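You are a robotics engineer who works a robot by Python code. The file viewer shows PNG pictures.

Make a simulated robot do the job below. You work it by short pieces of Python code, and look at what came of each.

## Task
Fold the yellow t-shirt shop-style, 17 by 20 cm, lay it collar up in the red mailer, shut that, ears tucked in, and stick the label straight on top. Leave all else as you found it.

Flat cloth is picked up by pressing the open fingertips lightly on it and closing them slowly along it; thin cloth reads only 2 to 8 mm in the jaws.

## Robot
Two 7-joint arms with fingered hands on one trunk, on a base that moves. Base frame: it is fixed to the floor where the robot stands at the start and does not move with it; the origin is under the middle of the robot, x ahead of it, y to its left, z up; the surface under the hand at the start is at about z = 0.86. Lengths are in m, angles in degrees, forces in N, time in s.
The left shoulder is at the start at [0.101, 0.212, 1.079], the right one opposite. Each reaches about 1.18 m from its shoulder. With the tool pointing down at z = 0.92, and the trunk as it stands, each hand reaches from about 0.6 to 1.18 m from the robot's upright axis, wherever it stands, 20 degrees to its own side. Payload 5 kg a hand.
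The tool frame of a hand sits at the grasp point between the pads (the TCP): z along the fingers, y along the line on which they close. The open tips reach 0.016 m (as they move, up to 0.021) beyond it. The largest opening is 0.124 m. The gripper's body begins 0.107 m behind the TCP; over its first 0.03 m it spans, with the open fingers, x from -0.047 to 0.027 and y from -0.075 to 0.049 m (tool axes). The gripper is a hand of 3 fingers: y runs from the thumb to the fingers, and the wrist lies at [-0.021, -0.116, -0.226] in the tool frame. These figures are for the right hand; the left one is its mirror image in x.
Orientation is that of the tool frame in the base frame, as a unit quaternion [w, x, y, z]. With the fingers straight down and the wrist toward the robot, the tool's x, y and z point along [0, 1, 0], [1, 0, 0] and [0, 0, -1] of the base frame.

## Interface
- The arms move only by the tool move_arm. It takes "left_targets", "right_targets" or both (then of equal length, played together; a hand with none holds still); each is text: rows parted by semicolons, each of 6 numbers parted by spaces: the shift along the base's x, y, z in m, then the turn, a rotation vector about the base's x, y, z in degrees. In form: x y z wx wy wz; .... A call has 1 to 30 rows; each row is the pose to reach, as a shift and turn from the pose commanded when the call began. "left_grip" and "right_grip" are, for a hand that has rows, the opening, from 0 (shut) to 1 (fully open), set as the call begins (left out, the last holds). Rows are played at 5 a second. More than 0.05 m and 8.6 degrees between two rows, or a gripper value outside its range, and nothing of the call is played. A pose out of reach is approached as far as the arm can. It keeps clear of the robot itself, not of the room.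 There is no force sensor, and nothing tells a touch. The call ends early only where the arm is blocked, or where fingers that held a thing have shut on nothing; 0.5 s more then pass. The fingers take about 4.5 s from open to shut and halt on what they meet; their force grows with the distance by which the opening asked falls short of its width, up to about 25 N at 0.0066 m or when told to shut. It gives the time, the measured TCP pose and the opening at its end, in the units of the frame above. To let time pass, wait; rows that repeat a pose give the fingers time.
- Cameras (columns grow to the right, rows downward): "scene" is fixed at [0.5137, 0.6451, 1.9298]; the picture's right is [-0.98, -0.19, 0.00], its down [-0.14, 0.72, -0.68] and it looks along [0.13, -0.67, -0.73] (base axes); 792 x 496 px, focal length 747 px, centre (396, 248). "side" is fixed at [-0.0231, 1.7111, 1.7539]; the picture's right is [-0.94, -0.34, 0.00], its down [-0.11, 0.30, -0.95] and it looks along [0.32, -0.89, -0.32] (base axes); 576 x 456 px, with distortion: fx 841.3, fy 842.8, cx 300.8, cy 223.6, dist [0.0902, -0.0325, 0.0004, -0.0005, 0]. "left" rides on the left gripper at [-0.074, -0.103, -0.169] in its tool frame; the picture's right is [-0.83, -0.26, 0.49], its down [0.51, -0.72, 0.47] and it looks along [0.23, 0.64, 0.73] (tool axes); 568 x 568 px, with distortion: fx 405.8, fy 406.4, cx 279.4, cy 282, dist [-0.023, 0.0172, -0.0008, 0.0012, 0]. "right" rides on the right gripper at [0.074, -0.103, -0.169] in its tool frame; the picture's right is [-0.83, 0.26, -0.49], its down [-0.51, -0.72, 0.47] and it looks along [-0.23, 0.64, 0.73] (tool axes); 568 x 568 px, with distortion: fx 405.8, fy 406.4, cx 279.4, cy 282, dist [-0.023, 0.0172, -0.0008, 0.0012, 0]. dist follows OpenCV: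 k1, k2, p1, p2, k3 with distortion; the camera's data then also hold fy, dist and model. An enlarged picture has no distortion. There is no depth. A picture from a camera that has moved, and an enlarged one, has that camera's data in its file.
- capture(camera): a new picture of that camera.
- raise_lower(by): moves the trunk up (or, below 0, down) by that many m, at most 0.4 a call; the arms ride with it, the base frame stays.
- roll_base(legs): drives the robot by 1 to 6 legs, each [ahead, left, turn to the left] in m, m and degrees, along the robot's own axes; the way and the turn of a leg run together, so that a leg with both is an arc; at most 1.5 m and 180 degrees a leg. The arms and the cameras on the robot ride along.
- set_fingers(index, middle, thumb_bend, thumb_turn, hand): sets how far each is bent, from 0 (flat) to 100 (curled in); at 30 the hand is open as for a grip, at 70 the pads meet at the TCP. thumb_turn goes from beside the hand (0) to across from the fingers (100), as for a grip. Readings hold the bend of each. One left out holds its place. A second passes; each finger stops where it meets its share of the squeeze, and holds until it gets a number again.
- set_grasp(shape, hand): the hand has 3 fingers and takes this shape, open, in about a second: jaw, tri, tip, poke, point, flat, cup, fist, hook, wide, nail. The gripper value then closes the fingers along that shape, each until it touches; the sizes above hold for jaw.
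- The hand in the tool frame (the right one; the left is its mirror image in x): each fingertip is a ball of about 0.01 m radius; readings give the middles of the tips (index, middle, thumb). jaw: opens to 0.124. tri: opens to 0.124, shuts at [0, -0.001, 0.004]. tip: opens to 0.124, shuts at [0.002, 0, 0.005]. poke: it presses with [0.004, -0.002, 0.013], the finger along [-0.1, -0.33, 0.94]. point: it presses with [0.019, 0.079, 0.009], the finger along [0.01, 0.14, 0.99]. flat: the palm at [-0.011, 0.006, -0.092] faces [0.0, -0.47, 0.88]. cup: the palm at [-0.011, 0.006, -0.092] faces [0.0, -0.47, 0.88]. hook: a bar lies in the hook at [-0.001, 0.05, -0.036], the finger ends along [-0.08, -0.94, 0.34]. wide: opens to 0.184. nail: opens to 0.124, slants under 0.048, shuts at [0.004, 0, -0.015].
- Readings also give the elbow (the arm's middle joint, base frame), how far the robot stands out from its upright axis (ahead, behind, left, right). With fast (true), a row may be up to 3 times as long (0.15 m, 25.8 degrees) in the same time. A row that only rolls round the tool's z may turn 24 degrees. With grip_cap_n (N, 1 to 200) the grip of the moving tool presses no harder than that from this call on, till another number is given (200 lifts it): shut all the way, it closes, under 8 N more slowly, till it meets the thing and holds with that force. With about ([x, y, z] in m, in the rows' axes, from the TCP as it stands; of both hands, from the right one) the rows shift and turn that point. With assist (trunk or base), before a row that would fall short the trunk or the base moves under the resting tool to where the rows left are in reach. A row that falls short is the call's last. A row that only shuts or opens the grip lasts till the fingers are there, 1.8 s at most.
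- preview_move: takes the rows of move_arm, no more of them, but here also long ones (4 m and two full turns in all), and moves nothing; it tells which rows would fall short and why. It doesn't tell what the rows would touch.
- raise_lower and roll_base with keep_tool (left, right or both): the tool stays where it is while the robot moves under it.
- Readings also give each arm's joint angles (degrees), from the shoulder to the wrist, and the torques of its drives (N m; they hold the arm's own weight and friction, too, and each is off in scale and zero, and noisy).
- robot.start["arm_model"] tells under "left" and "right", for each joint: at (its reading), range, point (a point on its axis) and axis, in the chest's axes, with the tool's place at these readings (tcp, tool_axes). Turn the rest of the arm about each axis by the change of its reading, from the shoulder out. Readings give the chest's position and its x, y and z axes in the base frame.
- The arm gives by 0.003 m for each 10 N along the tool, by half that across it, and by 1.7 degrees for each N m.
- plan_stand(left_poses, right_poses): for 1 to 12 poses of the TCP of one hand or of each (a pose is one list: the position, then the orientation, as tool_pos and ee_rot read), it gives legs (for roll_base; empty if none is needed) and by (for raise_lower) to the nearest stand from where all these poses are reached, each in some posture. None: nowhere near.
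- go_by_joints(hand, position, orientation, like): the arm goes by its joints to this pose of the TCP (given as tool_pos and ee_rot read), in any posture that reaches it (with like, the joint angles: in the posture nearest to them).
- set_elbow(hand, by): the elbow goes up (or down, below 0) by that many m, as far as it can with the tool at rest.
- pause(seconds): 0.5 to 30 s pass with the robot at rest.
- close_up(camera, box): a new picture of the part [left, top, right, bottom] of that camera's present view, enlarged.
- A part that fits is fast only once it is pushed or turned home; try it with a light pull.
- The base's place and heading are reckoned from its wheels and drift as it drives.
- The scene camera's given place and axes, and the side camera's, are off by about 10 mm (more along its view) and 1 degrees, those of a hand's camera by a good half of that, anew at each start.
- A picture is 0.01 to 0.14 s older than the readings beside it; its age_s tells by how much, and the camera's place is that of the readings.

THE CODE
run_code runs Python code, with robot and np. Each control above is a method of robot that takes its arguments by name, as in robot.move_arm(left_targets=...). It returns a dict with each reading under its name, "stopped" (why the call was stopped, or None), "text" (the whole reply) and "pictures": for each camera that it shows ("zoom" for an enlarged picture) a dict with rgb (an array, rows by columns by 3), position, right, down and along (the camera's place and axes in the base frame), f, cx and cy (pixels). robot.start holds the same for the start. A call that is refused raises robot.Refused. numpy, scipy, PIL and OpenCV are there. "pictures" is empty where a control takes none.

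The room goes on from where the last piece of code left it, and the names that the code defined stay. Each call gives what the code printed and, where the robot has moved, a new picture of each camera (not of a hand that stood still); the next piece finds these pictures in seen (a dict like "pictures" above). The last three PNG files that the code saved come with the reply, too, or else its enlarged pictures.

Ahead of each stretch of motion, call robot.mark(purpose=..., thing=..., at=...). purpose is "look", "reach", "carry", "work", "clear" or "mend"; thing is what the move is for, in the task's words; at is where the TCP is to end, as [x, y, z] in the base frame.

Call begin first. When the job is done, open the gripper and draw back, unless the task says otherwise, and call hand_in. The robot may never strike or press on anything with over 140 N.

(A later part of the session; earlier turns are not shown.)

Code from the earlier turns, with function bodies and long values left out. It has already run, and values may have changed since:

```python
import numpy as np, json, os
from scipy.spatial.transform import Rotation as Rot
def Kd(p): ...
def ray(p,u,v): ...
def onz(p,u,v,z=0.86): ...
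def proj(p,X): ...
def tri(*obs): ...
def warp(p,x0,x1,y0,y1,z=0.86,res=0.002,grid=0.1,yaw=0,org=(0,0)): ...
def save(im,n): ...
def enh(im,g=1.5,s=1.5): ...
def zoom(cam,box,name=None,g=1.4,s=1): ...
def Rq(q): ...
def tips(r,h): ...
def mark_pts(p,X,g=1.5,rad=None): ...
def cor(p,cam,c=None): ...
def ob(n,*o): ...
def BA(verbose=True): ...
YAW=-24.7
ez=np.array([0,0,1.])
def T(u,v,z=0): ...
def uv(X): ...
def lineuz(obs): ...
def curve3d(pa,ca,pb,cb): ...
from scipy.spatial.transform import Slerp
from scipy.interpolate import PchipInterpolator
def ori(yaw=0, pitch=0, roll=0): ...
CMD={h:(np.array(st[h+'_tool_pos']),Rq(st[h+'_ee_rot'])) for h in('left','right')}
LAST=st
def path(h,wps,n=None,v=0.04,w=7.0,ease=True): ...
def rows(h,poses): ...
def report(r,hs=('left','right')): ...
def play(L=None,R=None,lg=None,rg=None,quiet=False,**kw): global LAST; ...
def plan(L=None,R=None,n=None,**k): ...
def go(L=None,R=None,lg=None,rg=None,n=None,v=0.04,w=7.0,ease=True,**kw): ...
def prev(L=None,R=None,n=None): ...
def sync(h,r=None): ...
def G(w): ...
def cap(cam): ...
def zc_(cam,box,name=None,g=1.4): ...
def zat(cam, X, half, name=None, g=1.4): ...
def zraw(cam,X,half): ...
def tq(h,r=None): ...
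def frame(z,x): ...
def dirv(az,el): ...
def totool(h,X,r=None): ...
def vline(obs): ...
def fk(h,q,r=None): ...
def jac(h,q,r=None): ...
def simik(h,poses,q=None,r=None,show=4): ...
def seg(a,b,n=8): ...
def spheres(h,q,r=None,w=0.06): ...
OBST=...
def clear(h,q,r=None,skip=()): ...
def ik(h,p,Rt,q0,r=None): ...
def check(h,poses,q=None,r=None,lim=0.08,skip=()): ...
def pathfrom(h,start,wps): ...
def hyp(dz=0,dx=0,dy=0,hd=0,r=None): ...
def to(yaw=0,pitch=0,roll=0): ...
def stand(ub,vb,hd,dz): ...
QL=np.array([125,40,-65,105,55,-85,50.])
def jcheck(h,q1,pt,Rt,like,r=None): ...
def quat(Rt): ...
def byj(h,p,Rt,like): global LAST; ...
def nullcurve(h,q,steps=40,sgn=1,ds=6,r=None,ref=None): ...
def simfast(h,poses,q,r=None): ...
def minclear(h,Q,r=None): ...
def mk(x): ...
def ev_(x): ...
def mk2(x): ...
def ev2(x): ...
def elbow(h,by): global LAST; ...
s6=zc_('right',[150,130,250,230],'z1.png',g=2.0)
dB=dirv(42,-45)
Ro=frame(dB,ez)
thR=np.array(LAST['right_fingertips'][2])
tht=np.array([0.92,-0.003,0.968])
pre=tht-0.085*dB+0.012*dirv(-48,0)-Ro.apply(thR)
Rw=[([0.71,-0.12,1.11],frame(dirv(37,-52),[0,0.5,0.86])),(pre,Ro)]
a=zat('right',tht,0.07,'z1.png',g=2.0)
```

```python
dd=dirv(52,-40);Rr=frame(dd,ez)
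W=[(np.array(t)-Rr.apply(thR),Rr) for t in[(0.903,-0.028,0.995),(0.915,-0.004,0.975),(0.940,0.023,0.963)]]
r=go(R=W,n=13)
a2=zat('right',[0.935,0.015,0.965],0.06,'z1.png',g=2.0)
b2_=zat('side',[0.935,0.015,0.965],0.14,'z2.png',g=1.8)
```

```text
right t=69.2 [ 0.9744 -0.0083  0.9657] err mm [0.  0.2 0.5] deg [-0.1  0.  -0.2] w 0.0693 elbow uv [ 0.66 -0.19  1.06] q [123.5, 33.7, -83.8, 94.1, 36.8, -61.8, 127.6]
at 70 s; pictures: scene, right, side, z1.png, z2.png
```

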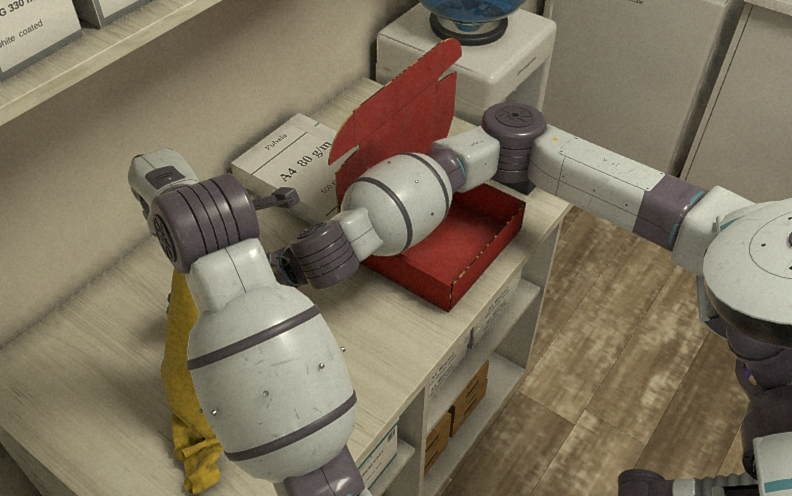

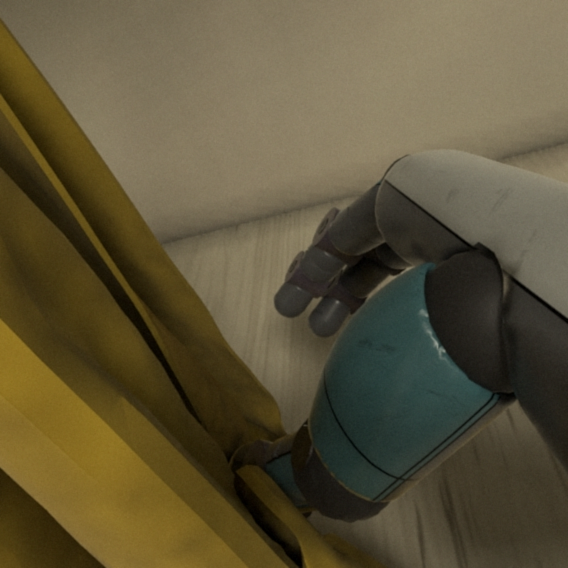

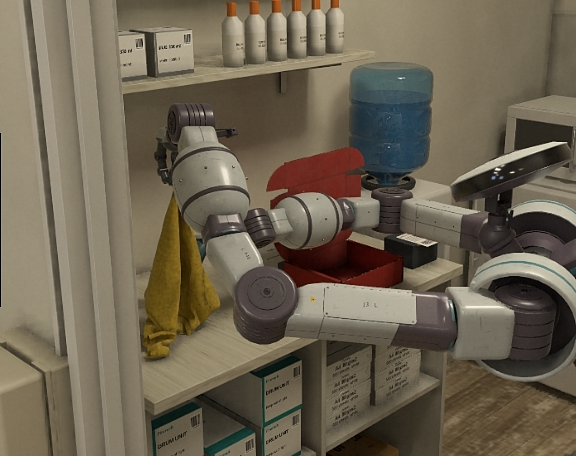

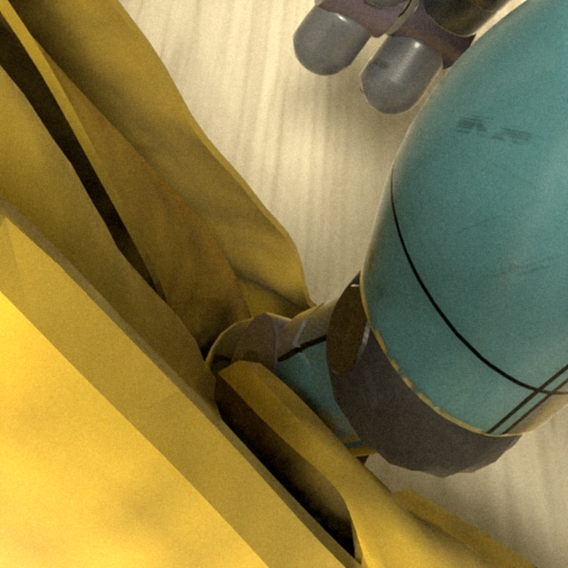

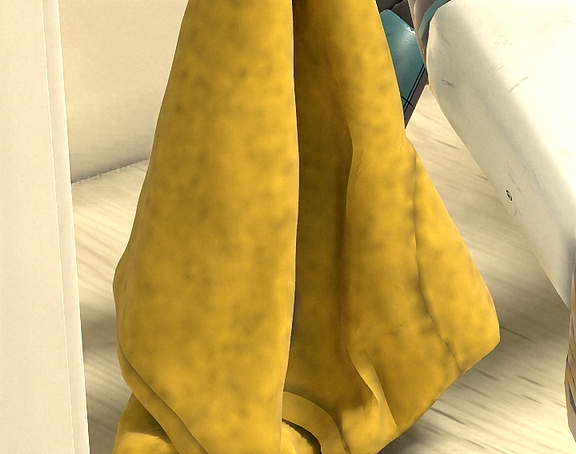

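```python
p=CMD['right'][0];yT=Rr.apply([0,1,0])
r=go(R=[(p-0.020*yT+0.008*dirv(52,-10),Rr)],rg=0,n=13,ease=False)
print(r['right_fingertips'])
a2=zat('right',CMD['right'][0],0.05,'z1.png',g=2.0)
```

```text
right t=72.7 [0.9642 0.0099 0.9638] err mm [ 0.7 -0.1  0. ] deg [-0.1  0.  -0.2] w 0.0 elbow uv [ 0.66 -0.18  1.06] q [123.5, 32.6, -84.1, 95.3, 35.7, -63.4, 129.5]
[[0.0084, 0.0066, 0.0059], [-0.0158, 0.0036, 0.0061], [0.0004, -0.011, 0.005]]
at 73 s; pictures: scene, right, side, z1.png
```

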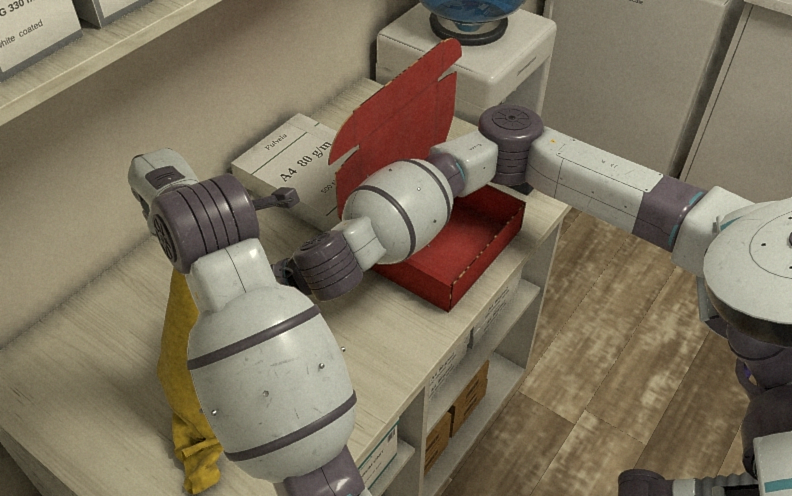

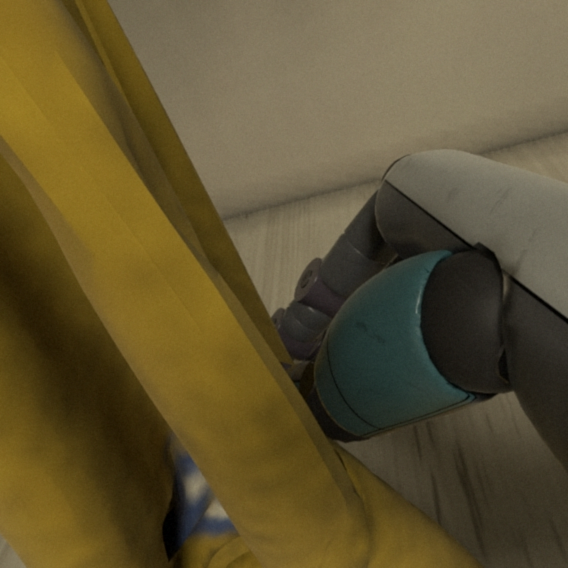

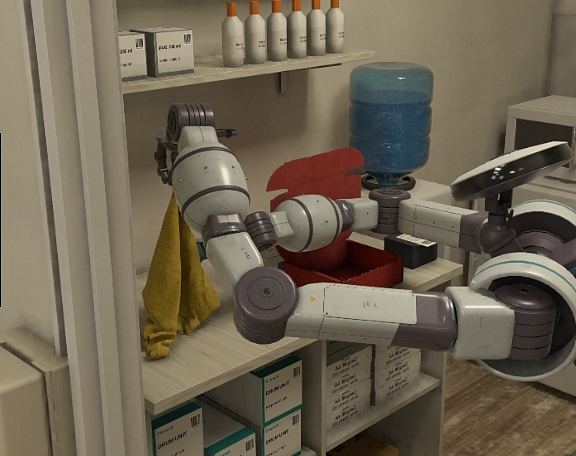

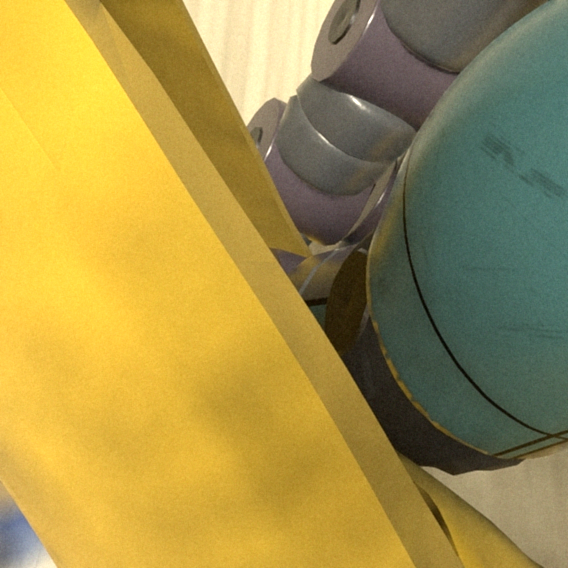

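```python
def tdir(az,el): return dirv(az+YAW,el)
def framey(z,y):
    z=np.array(z,float);z/=np.linalg.norm(z);y=np.array(y,float);y-=z*(y@z);y/=np.linalg.norm(y)
    return Rot.from_matrix(np.array([np.cross(y,z),y,z]).T)
A0=uv(CMD['left'][0]);B0=uv(CMD['right'][0]);print(A0,B0,np.linalg.norm(A0-B0))
RRf=framey(tdir(25,-48),tdir(100,0));RLf=to(-35,35)
def spread(n,Af,Lh=0.268):
    Lp=[];Rp=[];d0=B0-A0;L0=np.linalg.norm(d0);th0=np.arctan2(d0[0],-d0[2])
    sl=Slerp([0,1],Rot.concatenate([CMD['left'][1],RLf]));sr=Slerp([0,0.5,1],Rot.concatenate([CMD['right'][1],to(35,30,15),RRf]))
    for i in range(1,n+1):
        t=i/n;a=0.12;vm=1/(1-a);s=vm*t*t/(2*a) if t<a else(1-vm*(1-t)**2/(2*a) if t>1-a else vm*(t-a/2))
        s=min(s,1);th=th0+(np.pi/2-th0)*s
        A=A0+(np.array(Af)-A0)*np.array([np.sin(s*np.pi/2),s*s,s]);Ln=L0+(Lh-L0)*min(1,4*s)-0.012*np.sin(np.pi*s)
        B=A+np.array([Ln*np.sin(th),d0[1]*(1-s),-Ln*np.cos(th)])
        Lp.append((T(*A),sl(s)));Rp.append((T(*B),sr(s)))
    return Lp,Rp
Lp,Rp=spread(26,(0.61,0.33,1.31))
ql=check('left',Lp);qr=check('right',Rp)
def armgap(ql,qr,r=None):
    a=spheres('left',ql,r,0.02);b=spheres('right',qr,r,0.02)
    return min((round(float(np.linalg.norm(x-y)-ra-rb),3),na,nb) for x,ra,na in a for y,rb,nb in b)
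QLs=simfast('left',Lp,LAST['left_joint angles']);QRs=simfast('right',Rp,LAST['right_joint angles'])
for i in range(0,26,5): print(i,uv(Lp[i][0]).round(2),uv(Rp[i][0]).round(2),armgap(QLs[i],QRs[i]),uv(fk('right',QRs[i])[2][3]).round(2),QRs[i].round())
print(robot.preview_move(left_targets=rows('left',Lp),right_targets=rows('right',Rp))['text'])
```

```text
[0.8324 0.4159 1.235 ] [0.8711 0.4117 0.9638] 0.2740142686878578
left q [123.  40. -36. 107.  93. -69.   9.] err 0.000 margin 37 (J4) {}
right q [155.  32. -87.  71. 109. -55. -50.] err 0.000 margin 14 (J1) {'lid': (0.015, 'fore'), 'box': (0.044, 'elbow'), 'shelf': (0.055, 'fore'), 'disp': (0.076, 'elbow')}
0 [0.83 0.42 1.24] [0.87 0.41 0.97] (0.09, 'tip', 'cam') [ 0.66 -0.18  1.06] [124.  33. -84.  95.  36. -63. 129.]
5 [0.77 0.41 1.25] [0.87 0.41 1.01] (0.063, 'tip', 'cam') [ 0.66 -0.19  1.11] [130.  34. -88.  95.  38. -58. 111.]
10 [0.7  0.4  1.27] [0.87 0.4  1.08] (0.05, 'tip', 'cam') [ 0.65 -0.2   1.16] [138.  35. -92.  95.  44. -52.  89.]
15 [0.65 0.38 1.28] [0.87 0.38 1.15] (0.057, 'tip', 'cam') [ 0.63 -0.22  1.23] [149.  36. -97.  91.  61. -41.  50.]
20 [0.62 0.35 1.3 ] [0.87 0.35 1.24] (0.108, 'tip', 'cam') [ 0.61 -0.22  1.27] [154.  35. -95.  81.  96. -41. -13.]
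25 [0.61 0.33 1.31] [0.88 0.33 1.31] (0.132, 'finger', 'hand') [ 0.61 -0.2   1.28] [155.  32. -87.  71. 109. -55. -50.]
every row is in reach
left fingertips at the last pose, as now bent (base frame): [[0.685, 0.037, 1.307], [0.706, 0.051, 1.308], [0.693, 0.05, 1.304]]
right fingertips at the last pose, as now bent (base frame): [[0.934, -0.061, 1.302], [0.95, -0.07, 1.318], [0.937, -0.077, 1.306]]
at 74 s; pictures: scene, side
```

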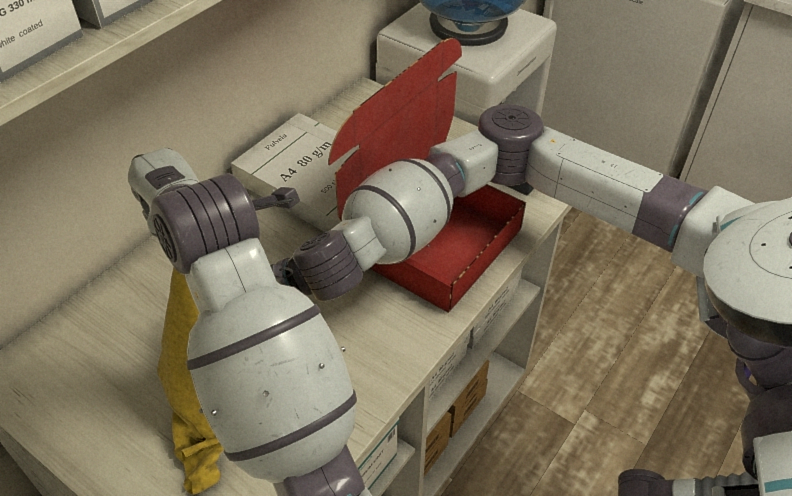

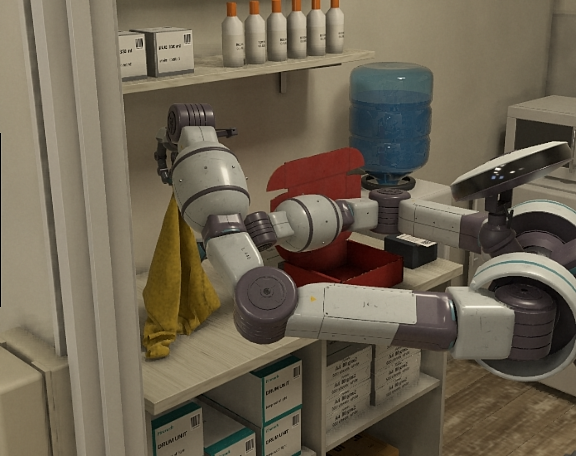

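```python
def trap(n,a=0.12):
    t=np.arange(1,n+1)/n;vm=1/(1-a)
    return np.clip(np.where(t<a,vm*t*t/(2*a),np.where(t>1-a,1-vm*(1-t)**2/(2*a),vm*(t-a/2))),0,1)
def spread(n,Bf,Lh=0.268):
    Lp=[];Rp=[];d0=A0-B0;L0=np.linalg.norm(d0)
    sl=Slerp([0,1],Rot.concatenate([CMD['left'][1],RLf]))
    for s in trap(n):
        th=np.radians(90*np.sin(s*np.pi/2));ph=77+103*s**1.3;Ln=L0+(Lh-L0)*min(1,4*s)-0.008*np.sin(np.pi*s)
        d=np.array([np.sin(th)*np.cos(np.radians(ph)),np.sin(th)*np.sin(np.radians(ph)),np.cos(th)])+(d0/L0-[0,0,1])*(1-s)**2;d/=np.linalg.norm(d)
        B=B0+(np.array(Bf)-B0)*np.array([s,s,np.sin(s*np.pi/2)])+[-0.04*np.sin(np.pi*s),0,0];A=B+Ln*d
        pj=77+108*s**1.15;el=-40-88*s
        Lp.append((T(*A),sl(s)));Rp.append((T(*B),framey(tdir(pj,el),tdir(pj-90,0))))
    return Lp,Rp
Lp,Rp=spread(28,(0.885,0.33,1.31))
ql=check('left',Lp);qr=check('right',Rp)
QLs=simfast('left',Lp,LAST['left_joint angles']);QRs=simfast('right',Rp,LAST['right_joint angles'])
for i in list(range(0,28,4))+[27]: print(i,uv(Lp[i][0]).round(2),uv(Rp[i][0]).round(2),armgap(QLs[i],QRs[i]),uv(fk('right',QRs[i])[2][3]).round(2),QRs[i].round())
pv=robot.preview_move(left_targets=rows('left',Lp),right_targets=rows('right',Rp))['text'];print(pv)
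if pv.startswith('every') and minclear('right',QRs)>0.005 and minclear('left',QLs)>0.02:
    robot.mark(purpose='work',thing='spread the yellow t-shirt by its hem corners',at=list(Rp[-1][0]))
    r=play(Lp,Rp)
```

```text
left q [123.  40. -37. 106.  93. -69.   8.] err 0.000 margin 35 (J1) {'shelf': (0.037, 'finger')}
right q [150.  26. -75.  66.  89. -72. -38.] err 0.000 margin 16 (J1) {'lid': (0.003, 'fore'), 'box': (0.046, 'elbow'), 'shelf': (0.041, 'hand'), 'disp': (0.077, 'elbow')}
0 [0.83 0.42 1.24] [0.87 0.41 0.97] (0.093, 'tip', 'cam') [ 0.66 -0.18  1.06] [124.  33. -84.  95.  37. -63. 128.]
4 [0.84 0.49 1.29] [0.86 0.4  1.04] (0.124, 'tip', 'cam') [ 0.66 -0.18  1.13] [133.  32. -84.  91.  56. -65. 106.]
8 [0.8  0.56 1.32] [0.84 0.39 1.12] (0.16, 'tip', 'cam') [ 0.65 -0.16  1.19] [141.  29. -83.  82.  75. -71.  75.]
12 [0.74 0.58 1.32] [0.84 0.37 1.19] (0.159, 'finger', 'cam') [ 0.63 -0.12  1.24] [147.  24. -82.  70.  84. -79.  45.]
16 [0.67 0.54 1.32] [0.84 0.36 1.25] (0.147, 'finger', 'cam') [ 0.61 -0.09  1.28] [151.  20. -81.  62.  87. -82.  18.]
20 [0.63 0.47 1.31] [0.86 0.35 1.29] (0.13, 'finger', 'cam') [ 0.61 -0.09  1.29] [153.  19. -79.  59.  87. -81.  -7.]
24 [0.61 0.37 1.31] [0.88 0.33 1.31] (0.109, 'finger', 'cam') [ 0.62 -0.12  1.28] [152.  23. -77.  64.  88. -75. -30.]
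27 [0.62 0.33 1.31] [0.89 0.33 1.31] (0.103, 'finger', 'cam') [ 0.62 -0.14  1.27] [150.  26. -75.  66.  89. -72. -38.]
every row is in reach
left fingertips at the last pose, as now bent (base frame): [[0.691, 0.034, 1.307], [0.712, 0.048, 1.308], [0.699, 0.047, 1.304]]
right fingertips at the last pose, as now bent (base frame): [[0.941, -0.064, 1.301], [0.956, -0.075, 1.317], [0.941, -0.08, 1.307]]
at 74 s; pictures: scene, side
```

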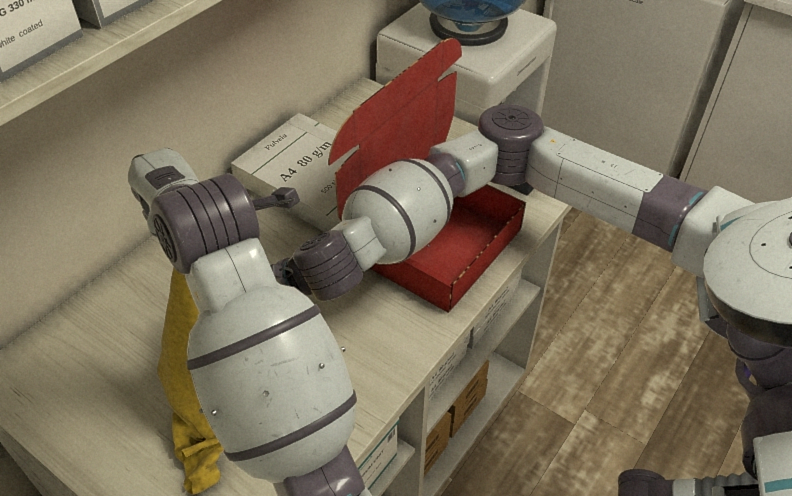

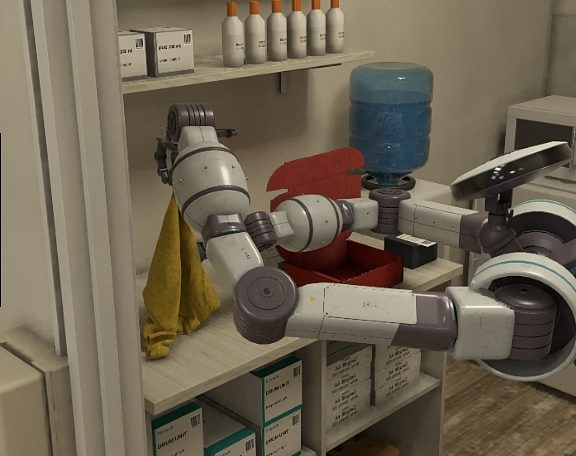

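```python
def spread(n,Bf,Lh=0.268):
    Lp=[];Rp=[];d0=A0-B0;L0=np.linalg.norm(d0)
    sl=Slerp([0,1],Rot.concatenate([CMD['left'][1],RLf]))
    for s in trap(n):
        th=np.radians(90*np.sin(s*np.pi/2));ph=77+103*s**1.3;Ln=L0+(Lh-L0)*min(1,4*s)-0.008*np.sin(np.pi*s)
        d=np.array([np.sin(th)*np.cos(np.radians(ph)),np.sin(th)*np.sin(np.radians(ph)),np.cos(th)])+(d0/L0-[0,0,1])*(1-s)**2;d/=np.linalg.norm(d)
        B=B0+(np.array(Bf)-B0)*np.array([s,s*s,np.sin(s*np.pi/2)])+[-0.075*np.sin(np.pi*s**0.8),0,0];A=B+Ln*d
        pj=77+108*s**1.15;el=-40-88*s
        Lp.append((T(*A),sl(s)));Rp.append((T(*B),framey(tdir(pj,el),tdir(pj-90,0))))
    return Lp,Rp
Lp,Rp=spread(28,(0.885,0.33,1.31))
ql=check('left',Lp);qr=check('right',Rp)
QLs=simfast('left',Lp,LAST['left_joint angles']);QRs=simfast('right',Rp,LAST['right_joint angles'])
print(min(armgap(a_,b_) for a_,b_ in zip(QLs,QRs)))
if minclear('right',QRs)>0.012 and minclear('left',QLs)>0.02:
    robot.mark(purpose='work',thing='spread the yellow t-shirt by its hem corners',at=list(Rp[-1][0]))
    r=play(Lp,Rp)
```

```text
left q [123.  40. -37. 106.  93. -68.   8.] err 0.000 margin 35 (J6) {'shelf': (0.061, 'finger')}
right q [150.  26. -75.  66.  88. -72. -38.] err 0.000 margin 16 (J1) {'lid': (0.019, 'fore'), 'box': (0.046, 'elbow'), 'shelf': (0.055, 'hand'), 'disp': (0.077, 'elbow')}
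(0.093, 'tip', 'cam')
left t=79.8 [0.6987 0.0418 1.3101] err mm [ 0.3 -0.2  0.1] deg [-0.   0.1  0.1] w 0.0 elbow uv [0.23 0.66 1.09] q [123.2, 39.5, -36.6, 105.7, 92.6, -68.6, 8.5]
right t=79.8 [ 0.942  -0.07    1.3107] err mm [0.1 0.  0.7] deg [-0.2 -0.2  0. ] w 0.0 elbow uv [ 0.62 -0.14  1.26] q [149.7, 25.4, -74.0, 66.4, 87.6, -72.1, -38.3]
at 80 s; pictures: scene, right, left, side
```

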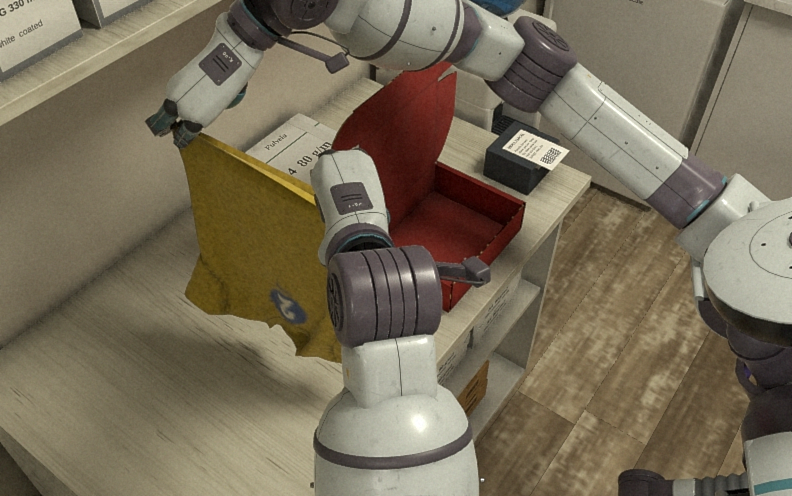

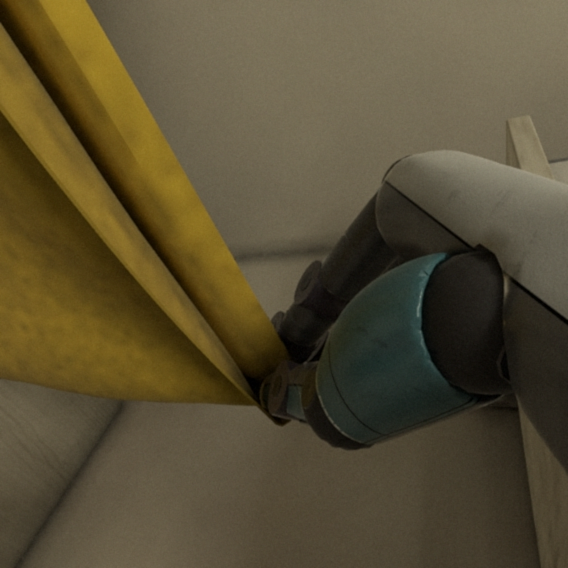

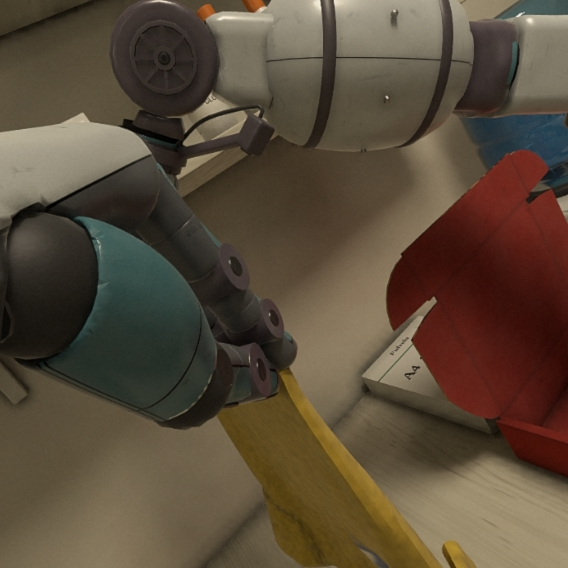

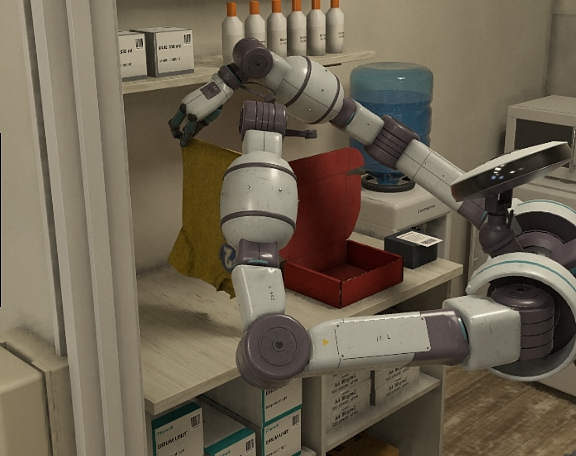

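```python
s1=zc_('scene',[130,100,450,380],'z1.png',g=1.6)
s2=zc_('side',[130,105,370,320],'z2.png',g=1.7)
s3=zc_('left',[190,330,428,568],'z3.png',g=1.9)
```

```text
at 83 s; pictures: z1.png, z2.png, z3.png
```

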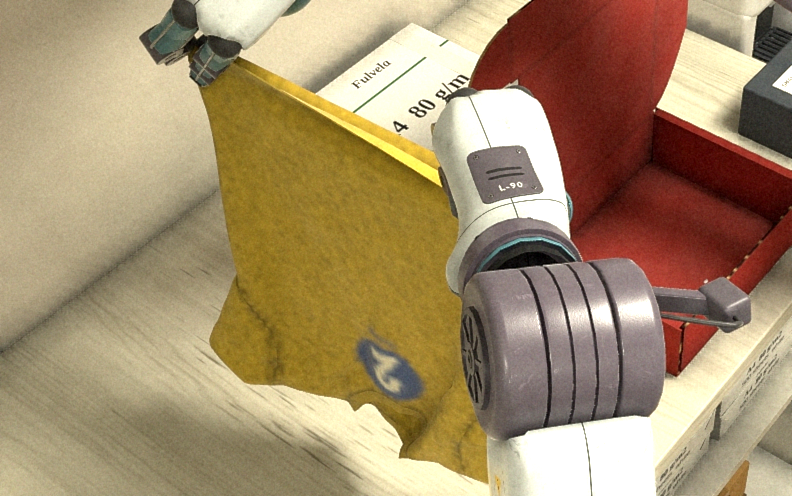

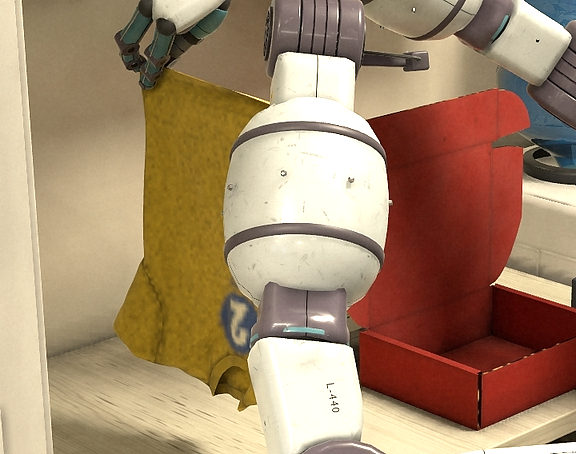

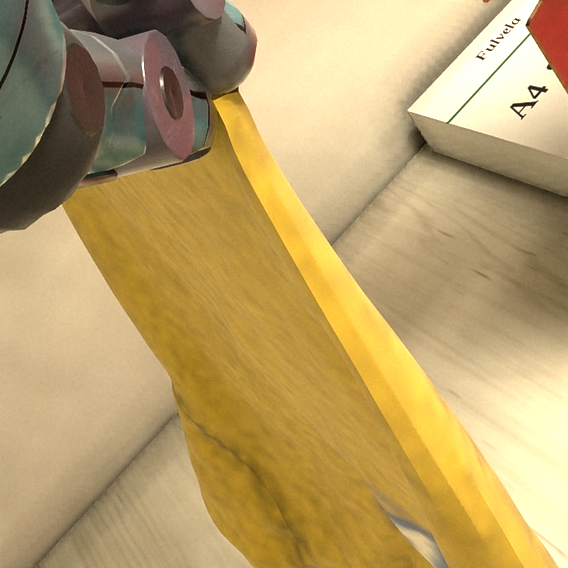

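```python
for n,pa,pb in[('armpit',(238,275),(143,259)),('sleeve in',(211,343),(114,327)),('sleeve out',(247,383),(138,357)),('collarB',(355,410),(213,393)),('collarA',(401,457),(240,411)),('print',(388,368),(238,322))]:
    X,e=tri((s1,*pa),(s2,*pb));print(n,uv(X),e)
def laypath(v0,v1,uA,uB,z0=1.31,n=30,zt=1.20):
    # down until the collar lies on the desk, then along it
    pts=np.array([(0.33,z0),(v0+0.02,z0-0.02),(v0+0.03,zt),(v0+0.18,zt-0.10),(v1-0.10,0.945),(v1,0.895)])
    return pts
for cand in[(0,0,24.7,0),(0.0,0.14,10,0),(0.03,0.14,10,0),(0.03,0.16,5,0),(0.03,0.14,10,0.1)]:
    H=stand(*cand);print(cand)
    for h,p,Rt,q0_ in[('right',(0.92,0.62,0.89),framey(tdir(20,-55),tdir(100,0)),[135,10,-80,60,80,-60,-20]),('left',(0.65,0.62,0.89),to(-20,20),[115,50,-50,110,70,-80,20]),
                      ('right',(0.94,0.26,0.875),to(-20,10),[135,20,-90,80,60,-70,60]),('right',(0.64,0.26,0.875),to(0,0),[135,20,-90,110,60,-90,60]),('left',(0.94,0.6,0.875),to(0,0),QL),('left',(0.64,0.6,0.875),to(0,0),[105,50,-50,110,70,-80,20])]:
        q,e=ik(h,T(*p),Rt,np.array(q0_,float),H)
        print('  ',h,p,q.round(),'e%.0f'%e,uv(fk(h,q,H)[2][3]).round(2),{k:v for k,v in clear(h,q,H).items() if v[0]<0.06 and not(k=='table' and v[1]=='finger')})
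```

```text
armpit [0.8877 0.3535 1.0889] [0.0001, 0.0001]
sleeve in [0.9172 0.3804 1.0026] [0.0004, 0.0004]
sleeve out [0.8759 0.38   0.9753] [0.0022, 0.0022]
collarB [0.8025 0.3258 0.934 ] [0.0009, 0.0009]
collarA [0.7319 0.3421 0.9371] [0.0002, 0.0002]
print [0.7469 0.3272 1.0389] [0.0007, 0.0007]
(0, 0, 24.7, 0)
   right (0.92, 0.62, 0.89) [122.  -4. -75.  31.  86. -43. -60.] e0 [0.58 0.11 1.05] {'box': (0.046, 'elbow')}
   left (0.65, 0.62, 0.89) [ 89.  57. -40.  96.  90. -54. -21.] e0 [0.06 0.69 0.93] {}
   right (0.94, 0.26, 0.875) [130.  27. -97.  80.  48. -93.  98.] e0 [ 0.66 -0.13  1.11] {'lid': (-0.025, 'fore')}
   right (0.64, 0.26, 0.875) [ 127.   33.  -87.  121.   56. -105.  107.] e0 [ 0.66 -0.18  1.08] {}
   left (0.94, 0.6, 0.875) [121.  13. -58.  29.  69. -63. -13.] e0 [0.4  0.5  1.05] {}
   left (0.64, 0.6, 0.875) [100.  53. -51. 100.  68. -73.  14.] e0 [0.11 0.69 0.96] {}
(0.0, 0.14, 10, 0)
   right (0.92, 0.62, 0.89) [121.  -5. -76.  46.  86. -44. -59.] e0 [0.59 0.11 1.04] {'box': (0.031, 'elbow')}
   left (0.65, 0.62, 0.89) [ 96.  83. -59. 117.  82. -35.   6.] e0 [0.06 0.84 1.05] {'wall': (0.032, 'elbow')}
   right (0.94, 0.26, 0.875) [130.  22. -96.  83.  47. -88.  94.] e0 [ 0.61 -0.11  1.1 ] {'lid': (-0.005, 'fore')}
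   right (0.64, 0.26, 0.875) [ 127.   32.  -87.  126.   55. -100.   99.] e0 [ 0.59 -0.2   1.08] {}
   left (0.94, 0.6, 0.875) [115.  39. -65.  68.  64. -67.  16.] e0 [0.4  0.7  1.01] {}
   left (0.64, 0.6, 0.875) [ 94.  71. -50. 119.  65. -72.  35.] e0 [0.15 0.83 1.  ] {'wall': (0.003, 'elbow')}
(0.03, 0.14, 10, 0)
   right (0.92, 0.62, 0.89) [121.  -2. -79.  54.  83. -43. -50.] e0 [0.62 0.08 1.04] {'lid': (0.053, 'fore'), 'box': (0.024, 'elbow')}
   left (0.65, 0.62, 0.89) [ 98.  88. -63. 121.  83. -33.   6.] e0 [0.06 0.84 1.07] {'wall': (0.032, 'elbow')}
   right (0.94, 0.26, 0.875) [130.  23. -96.  88.  47. -91.  96.] e0 [ 0.64 -0.12  1.11] {'lid': (-0.017, 'fore')}
   right (0.64, 0.26, 0.875) [ 127.   31.  -87.  129.   56. -103.  103.] e0 [ 0.62 -0.19  1.08] {}
   left (0.94, 0.6, 0.875) [114.  43. -65.  75.  65. -68.  19.] e0 [0.4  0.72 1.01] {}
   left (0.64, 0.6, 0.875) [ 94.  76. -50. 123.  66. -70.  36.] e0 [0.15 0.84 1.02] {'wall': (-0.003, 'elbow')}
(0.03, 0.16, 5, 0)
   right (0.92, 0.62, 0.89) [121.  -7. -78.  51.  85. -44. -54.] e0 [0.61 0.09 1.04] {'box': (0.024, 'elbow')}
   left (0.65, 0.62, 0.89) [103.  95. -70. 124.  81. -29.  10.] e0 [0.07 0.86 1.09] {'wall': (0.021, 'elbow')}
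   right (0.94, 0.26, 0.875) [130.  18. -96.  86.  47. -89.  95.] e0 [ 0.62 -0.12  1.11] {'lid': (-0.01, 'fore')}
   right (0.64, 0.26, 0.875) [ 126.   28.  -87.  128.   55. -101.  100.] e0 [ 0.6  -0.2   1.08] {}
   left (0.94, 0.6, 0.875) [113.  50. -65.  80.  64. -68.  23.] e0 [0.41 0.75 1.01] {}
   left (0.64, 0.6, 0.875) [ 95.  84. -54. 127.  67. -67.  41.] e0 [0.15 0.86 1.05] {'wall': (-0.022, 'elbow')}
(0.03, 0.14, 10, 0.1)
   right (0.92, 0.62, 0.89) [115.  -2. -82.  52.  81. -37. -53.] e0 [0.62 0.09 1.09] {'lid': (0.059, 'fore')}
   left (0.65, 0.62, 0.89) [ 91.  86. -68. 119.  73. -22.   9.] e0 [0.07 0.84 1.15] {'wall': (0.026, 'elbow')}
   right (0.94, 0.26, 0.875) [123.  22. -98.  87.  41. -87. 100.] e0 [ 0.64 -0.12  1.15] {'lid': (-0.017, 'fore')}
   right (0.64, 0.26, 0.875) [ 118.   32.  -92.  128.   44. -100.  104.] e0 [ 0.62 -0.19  1.11] {}
   left (0.94, 0.6, 0.875) [108.  43. -68.  74.  62. -60.  21.] e0 [0.39 0.72 1.07] {}
   left (0.64, 0.6, 0.875) [ 86.  76. -55. 122.  57. -61.  39.] e0 [0.14 0.84 1.1 ] {'wall': (-0.0, 'elbow')}
at 83 s; pictures: none, as the robot has not moved
```

```python
hem=[(0.25,1.295),(0.205,1.262),(0.235,1.228),(0.31,1.175),(0.45,1.05),(0.575,0.935),(0.635,0.893)]
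RRe=framey(tdir(-12,-48),tdir(85,0)+0.3*ez*0);RLe=to(-50,30)
RRe=framey(tdir(-15,-47),tdir(90,-15))
fr=[0,0,0,0.15,0.5,0.85,1]
sr=Slerp([0,1],Rot.concatenate([CMD['right'][1],RRe]));sl=Slerp([0,1],Rot.concatenate([CMD['left'][1],RLe]))
uA=[0.625,0.632,0.636,0.637,0.637,0.637,0.637]
L=[(T(u,v,z),sl(f)) for (v,z),f,u in zip(hem,fr,uA)];R=[(T(u+0.268,v,z),sr(f)) for (v,z),f,u in zip(hem,fr,uA)]
def pair(L,R,n):
    # same timing for both hands
    out=[];ps=np.array([CMD['left'][0]]+[p for p,_ in L]);s=np.concatenate([[0],np.cumsum(np.linalg.norm(np.diff(ps,axis=0),axis=1))]);t=trap(n)*s[-1]
    for h,W in(('left',L),('right',R)):
        pp=PchipInterpolator(s,np.array([CMD[h][0]]+[p for p,_ in W]))(t);rr=Slerp(s,Rot.concatenate([CMD[h][1]]+[r for _,r in W]))(np.clip(t,0,s[-1]))
        out.append([(pp[i],rr[i]) for i in range(n)])
    return out
Lp,Rp=pair(L,R,30)
ql=check('left',Lp);qr=check('right',Rp)
QLs=simfast('left',Lp,LAST['left_joint angles']);QRs=simfast('right',Rp,LAST['right_joint angles'])
for i in list(range(0,30,4))+[29]: print(i,uv(Rp[i][0]).round(2),armgap(QLs[i],QRs[i]),uv(fk('right',QRs[i])[2][3]).round(2),QRs[i].round(),uv(fk('left',QLs[i])[2][3]).round(2))
print(robot.preview_move(left_targets=rows('left',Lp),right_targets=rows('right',Rp))['text'])
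```

```text
left q [ 90.  48. -31.  75. 117. -77. -62.] err 0.000 margin 28 (J4) {'wall': (0.043, 'fore'), 'table': (0.073, 'thumb')}
right q [126. -17. -85.  14.  70. -48. -47.] err 0.040 margin 6 (J2) {'lid': (-0.009, 'fore'), 'shelf': (0.05, 'hand'), 'table': (0.046, 'finger')}
0 [0.89 0.33 1.31] (0.103, 'finger', 'cam') [ 0.62 -0.14  1.26] [150.  26. -74.  67.  88. -72. -38.] [0.23 0.66 1.09]
4 [0.89 0.25 1.29] (0.103, 'finger', 'cam') [ 0.63 -0.22  1.24] [148.  35. -73.  75.  89. -73. -39.] [0.27 0.64 1.09]
8 [0.9  0.24 1.22] (0.102, 'finger', 'cam') [ 0.63 -0.24  1.2 ] [143.  39. -74.  81.  87. -68. -38.] [0.25 0.64 1.05]
12 [0.91 0.33 1.16] (0.096, 'finger', 'cam') [ 0.65 -0.17  1.19] [141.  31. -78.  78.  81. -65. -33.] [0.19 0.67 1.  ]
16 [0.91 0.41 1.09] (0.088, 'finger', 'cam') [ 0.65 -0.1   1.17] [138.  23. -82.  72.  75. -62. -30.] [0.14 0.68 0.96]
20 [0.91 0.49 1.02] (0.08, 'finger', 'cam') [ 0.64 -0.02  1.15] [134.  13. -86.  63.  71. -59. -29.] [0.11 0.68 0.93]
24 [0.9  0.57 0.94] (0.072, 'finger', 'cam') [0.6  0.08 1.11] [131.  -0. -88.  46.  69. -56. -32.] [0.1  0.67 0.91]
28 [0.9  0.63 0.9 ] (0.067, 'finger', 'cam') [0.56 0.14 1.08] [127.  -9. -91.  35.  68. -53. -33.] [0.12 0.67 0.9 ]
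29 [0.91 0.64 0.89] (0.067, 'finger', 'cam') [0.48 0.23 1.09] [127. -23. -86.   5.  75. -50. -52.] [0.12 0.67 0.9 ]
right hand would fall short: row 29, 30 (row 29: joint 2 at its end (1 is at the shoulder); short by 0.007 m and 0.0 degrees; the last pose is in reach with the trunk moved by -0.05 m; with assist the robot looks for a place from which the rows are in reach)
left fingertips at the last pose, as now bent (base frame): [[0.835, 0.305, 0.89], [0.859, 0.312, 0.891], [0.846, 0.316, 0.887]]
right fingertips at the last pose, as now bent (base frame): [[1.085, 0.202, 0.883], [1.102, 0.194, 0.901], [1.087, 0.19, 0.894]]
at 83 s; pictures: scene, side
```

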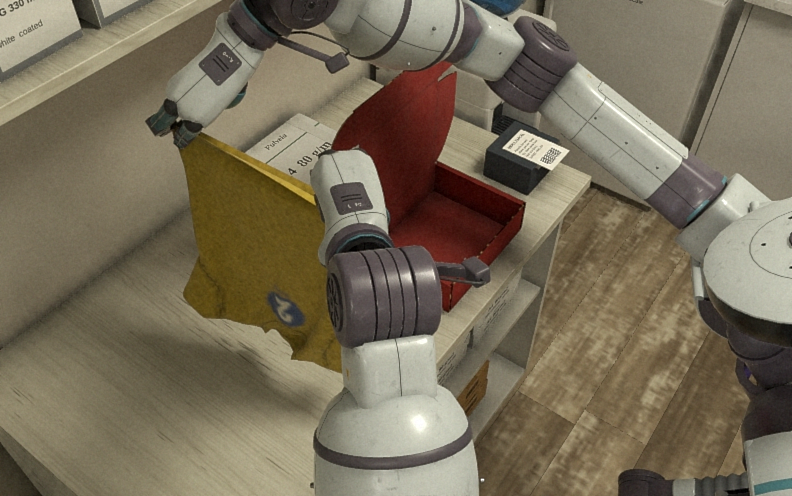

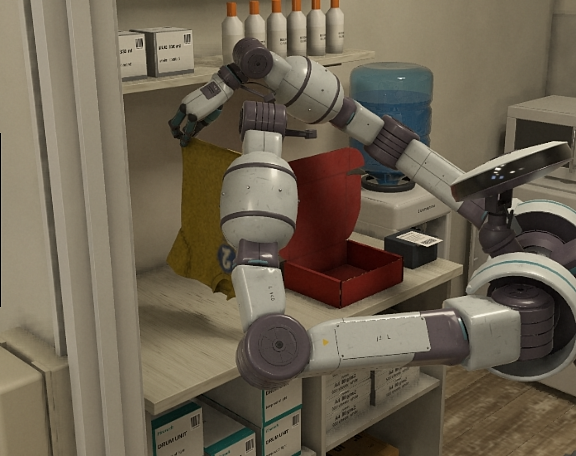

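```python
OBST['lid']=([0.811,-0.26,0.86],[0.819,0.132,1.185]);OBST['lid2']=([0.811,-0.23,0.86],[0.819,0.095,1.217])
OBST['cooler']=([0.78,-0.9,0],[1.2,-0.42,1.5])
OL=np.array([v[0] for v in OBST.values()],float);OH=np.array([v[1] for v in OBST.values()],float)
hem=[(0.26,1.295),(0.215,1.262),(0.245,1.228),(0.32,1.175),(0.45,1.055),(0.565,0.938),(0.622,0.893)]
for RRm,RRe in[(framey(tdir(0,-38),tdir(90,0)),framey(tdir(-3,-42),tdir(90,-5))),(framey(tdir(-8,-36),tdir(85,0)),framey(tdir(0,-40),tdir(90,-5)))]:
    RLe=to(-35,25);fr=[0,0,0,0.15,0.5,0.85,1];sl=Slerp([0,1],Rot.concatenate([CMD['left'][1],RLe]))
    sr=Slerp([0,0.3,0.6,1],Rot.concatenate([CMD['right'][1],RRm,RRm,RRe]));fr2=[0.15,0.3,0.4,0.5,0.6,0.85,1]
    L=[(T(u,v,z),sl(f)) for (v,z),f,u in zip(hem,fr,uA)];R=[(T(u+0.268,v,z),sr(f)) for (v,z),f,u in zip(hem,fr2,uA)]
    Lp,Rp=pair(L,R,30)
    ql=check('left',Lp);qr=check('right',Rp)
    QLs=simfast('left',Lp,LAST['left_joint angles']);QRs=simfast('right',Rp,LAST['right_joint angles'])
    print(min(armgap(a_,b_) for a_,b_ in zip(QLs,QRs)))
    print(robot.preview_move(left_targets=rows('left',Lp),right_targets=rows('right',Rp))['text'].split('\n')[0])
```

```text
left q [ 87.  54. -35.  88. 107. -62. -44.] err 0.000 margin 29 (J4) {}
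right q [125.  -3. -89.  44.  55. -44. -23.] err 0.000 margin 19 (J2) {'lid': (0.018, 'fore'), 'box': (0.059, 'elbow'), 'shelf': (0.056, 'thumb'), 'table': (0.059, 'finger'), 'lid2': (0.018, 'fore')}
(0.064, 'finger', 'cam')
every row is in reach
left q [ 87.  54. -35.  88. 107. -62. -44.] err 0.000 margin 29 (J4) {}
right q [125.  -2. -91.  47.  53. -41. -20.] err 0.000 margin 20 (J1) {'lid': (0.035, 'fore'), 'box': (0.056, 'elbow'), 'shelf': (0.056, 'hand'), 'table': (0.058, 'finger'), 'lid2': (0.034, 'fore')}
(0.048, 'finger', 'cam')
every row is in reach
at 83 s; pictures: scene, side
```

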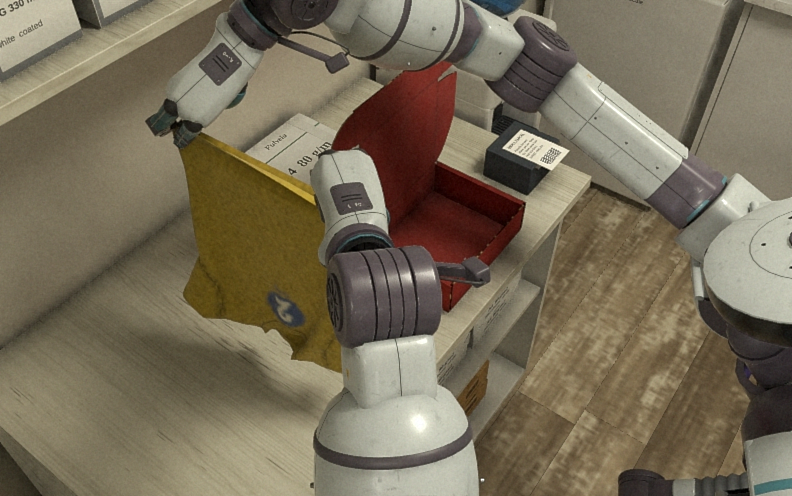

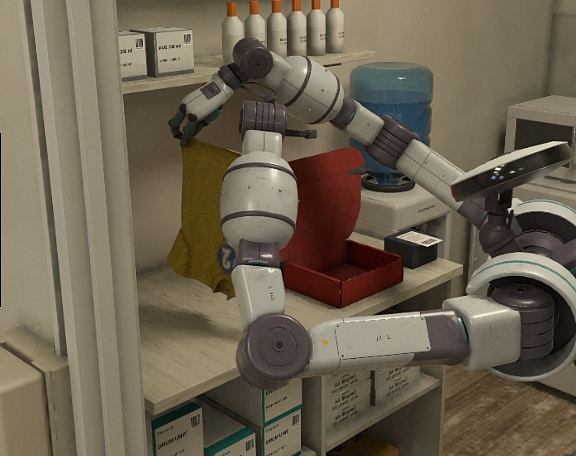

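```python
robot.mark(purpose='carry',thing='lay the yellow t-shirt flat, print down',at=list(Rp[-1][0]))
r=play(Lp,Rp)
s1=zc_('scene',[40,220,400,496],'z1.png',g=1.5)
```

```text
left t=89.8 [0.8387 0.2988 0.893 ] err mm [ 0.1 -0.1  0. ] deg [ 0.  -0.1  0.2] w 0.0 elbow uv [0.07 0.68 0.91] q [86.5, 54.1, -33.7, 88.6, 106.4, -61.8, -43.9]
right t=89.8 [1.0817 0.1872 0.8937] err mm [-0.4  0.3  0.7] deg [-0.2 -0.3  0.2] w 0.0 elbow uv [0.59 0.09 1.07] q [125.1, -1.6, -90.2, 47.5, 52.1, -41.4, -20.4]
at 90 s; pictures: scene, right, left, side, z1.png
```

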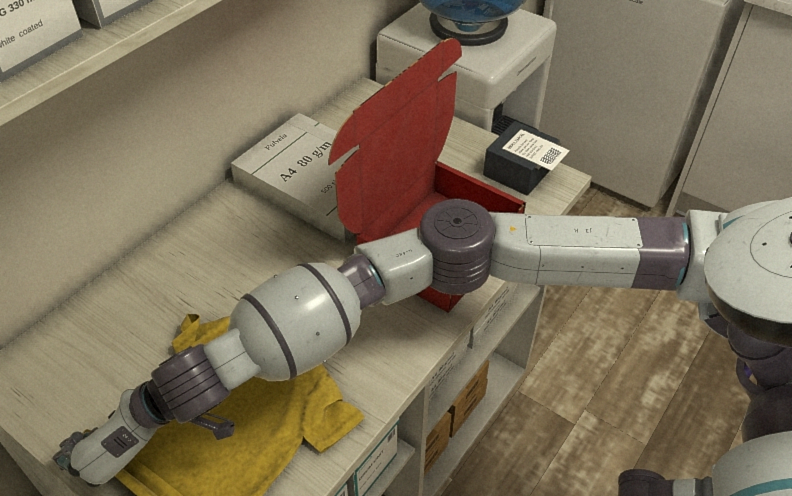

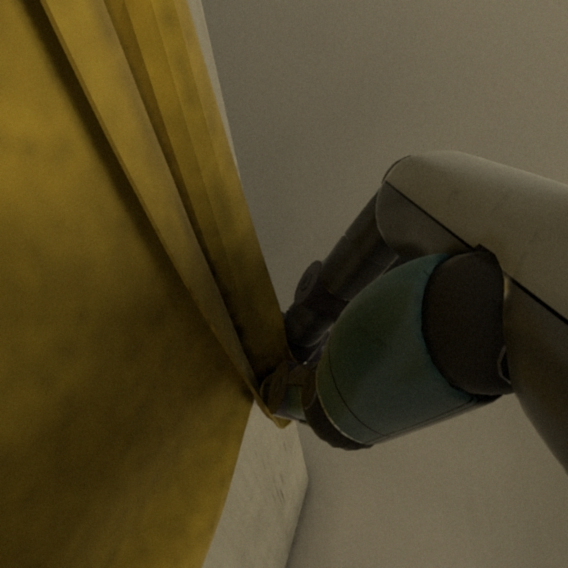

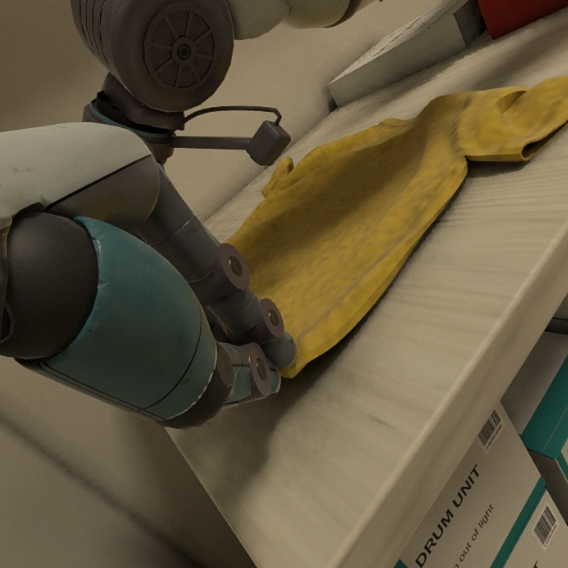

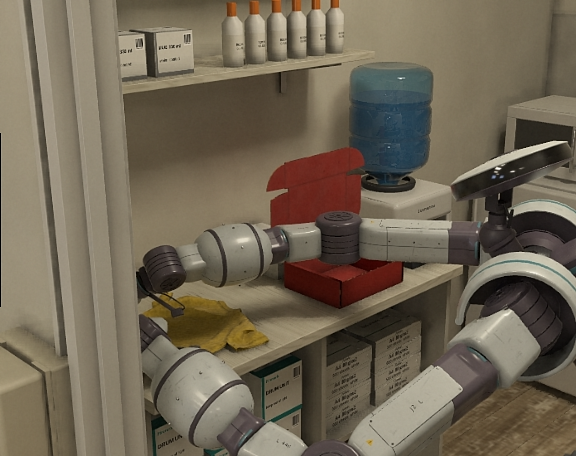

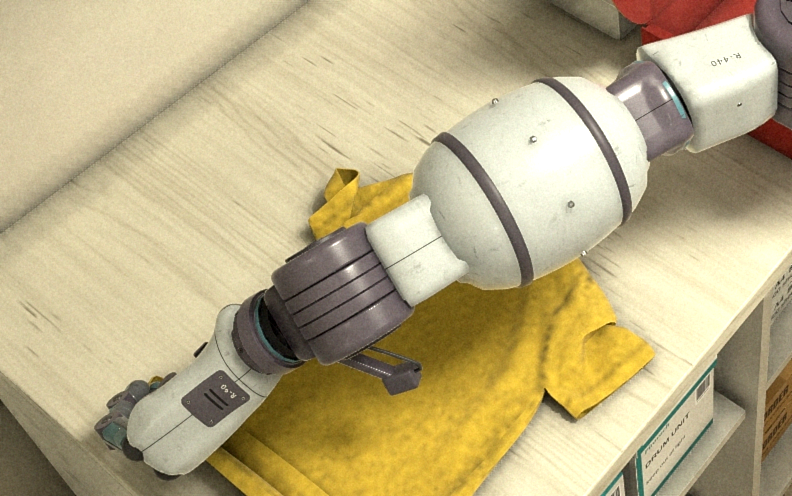

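```python
def top(p,u0=0.52,u1=1.08,v0=0.12,v1=0.72,z=0.868,res=0.0008,g=1.4,name='z1.png',grid=0.05):
    im=warp(p,u0,u1,v0,v1,z=z,res=res,grid=grid,yaw=YAW);im=enh(im,g,1)
    if name: save(im,name)
    return im
top(s1,name='z1.png')
l1=zc_('left',[250,0,568,318],'z2.png',g=1.9)
d1=zc_('side',[140,270,290,370],'z3.png',g=1.7)
```

```text
at 93 s; pictures: z1.png, z2.png, z3.png
```

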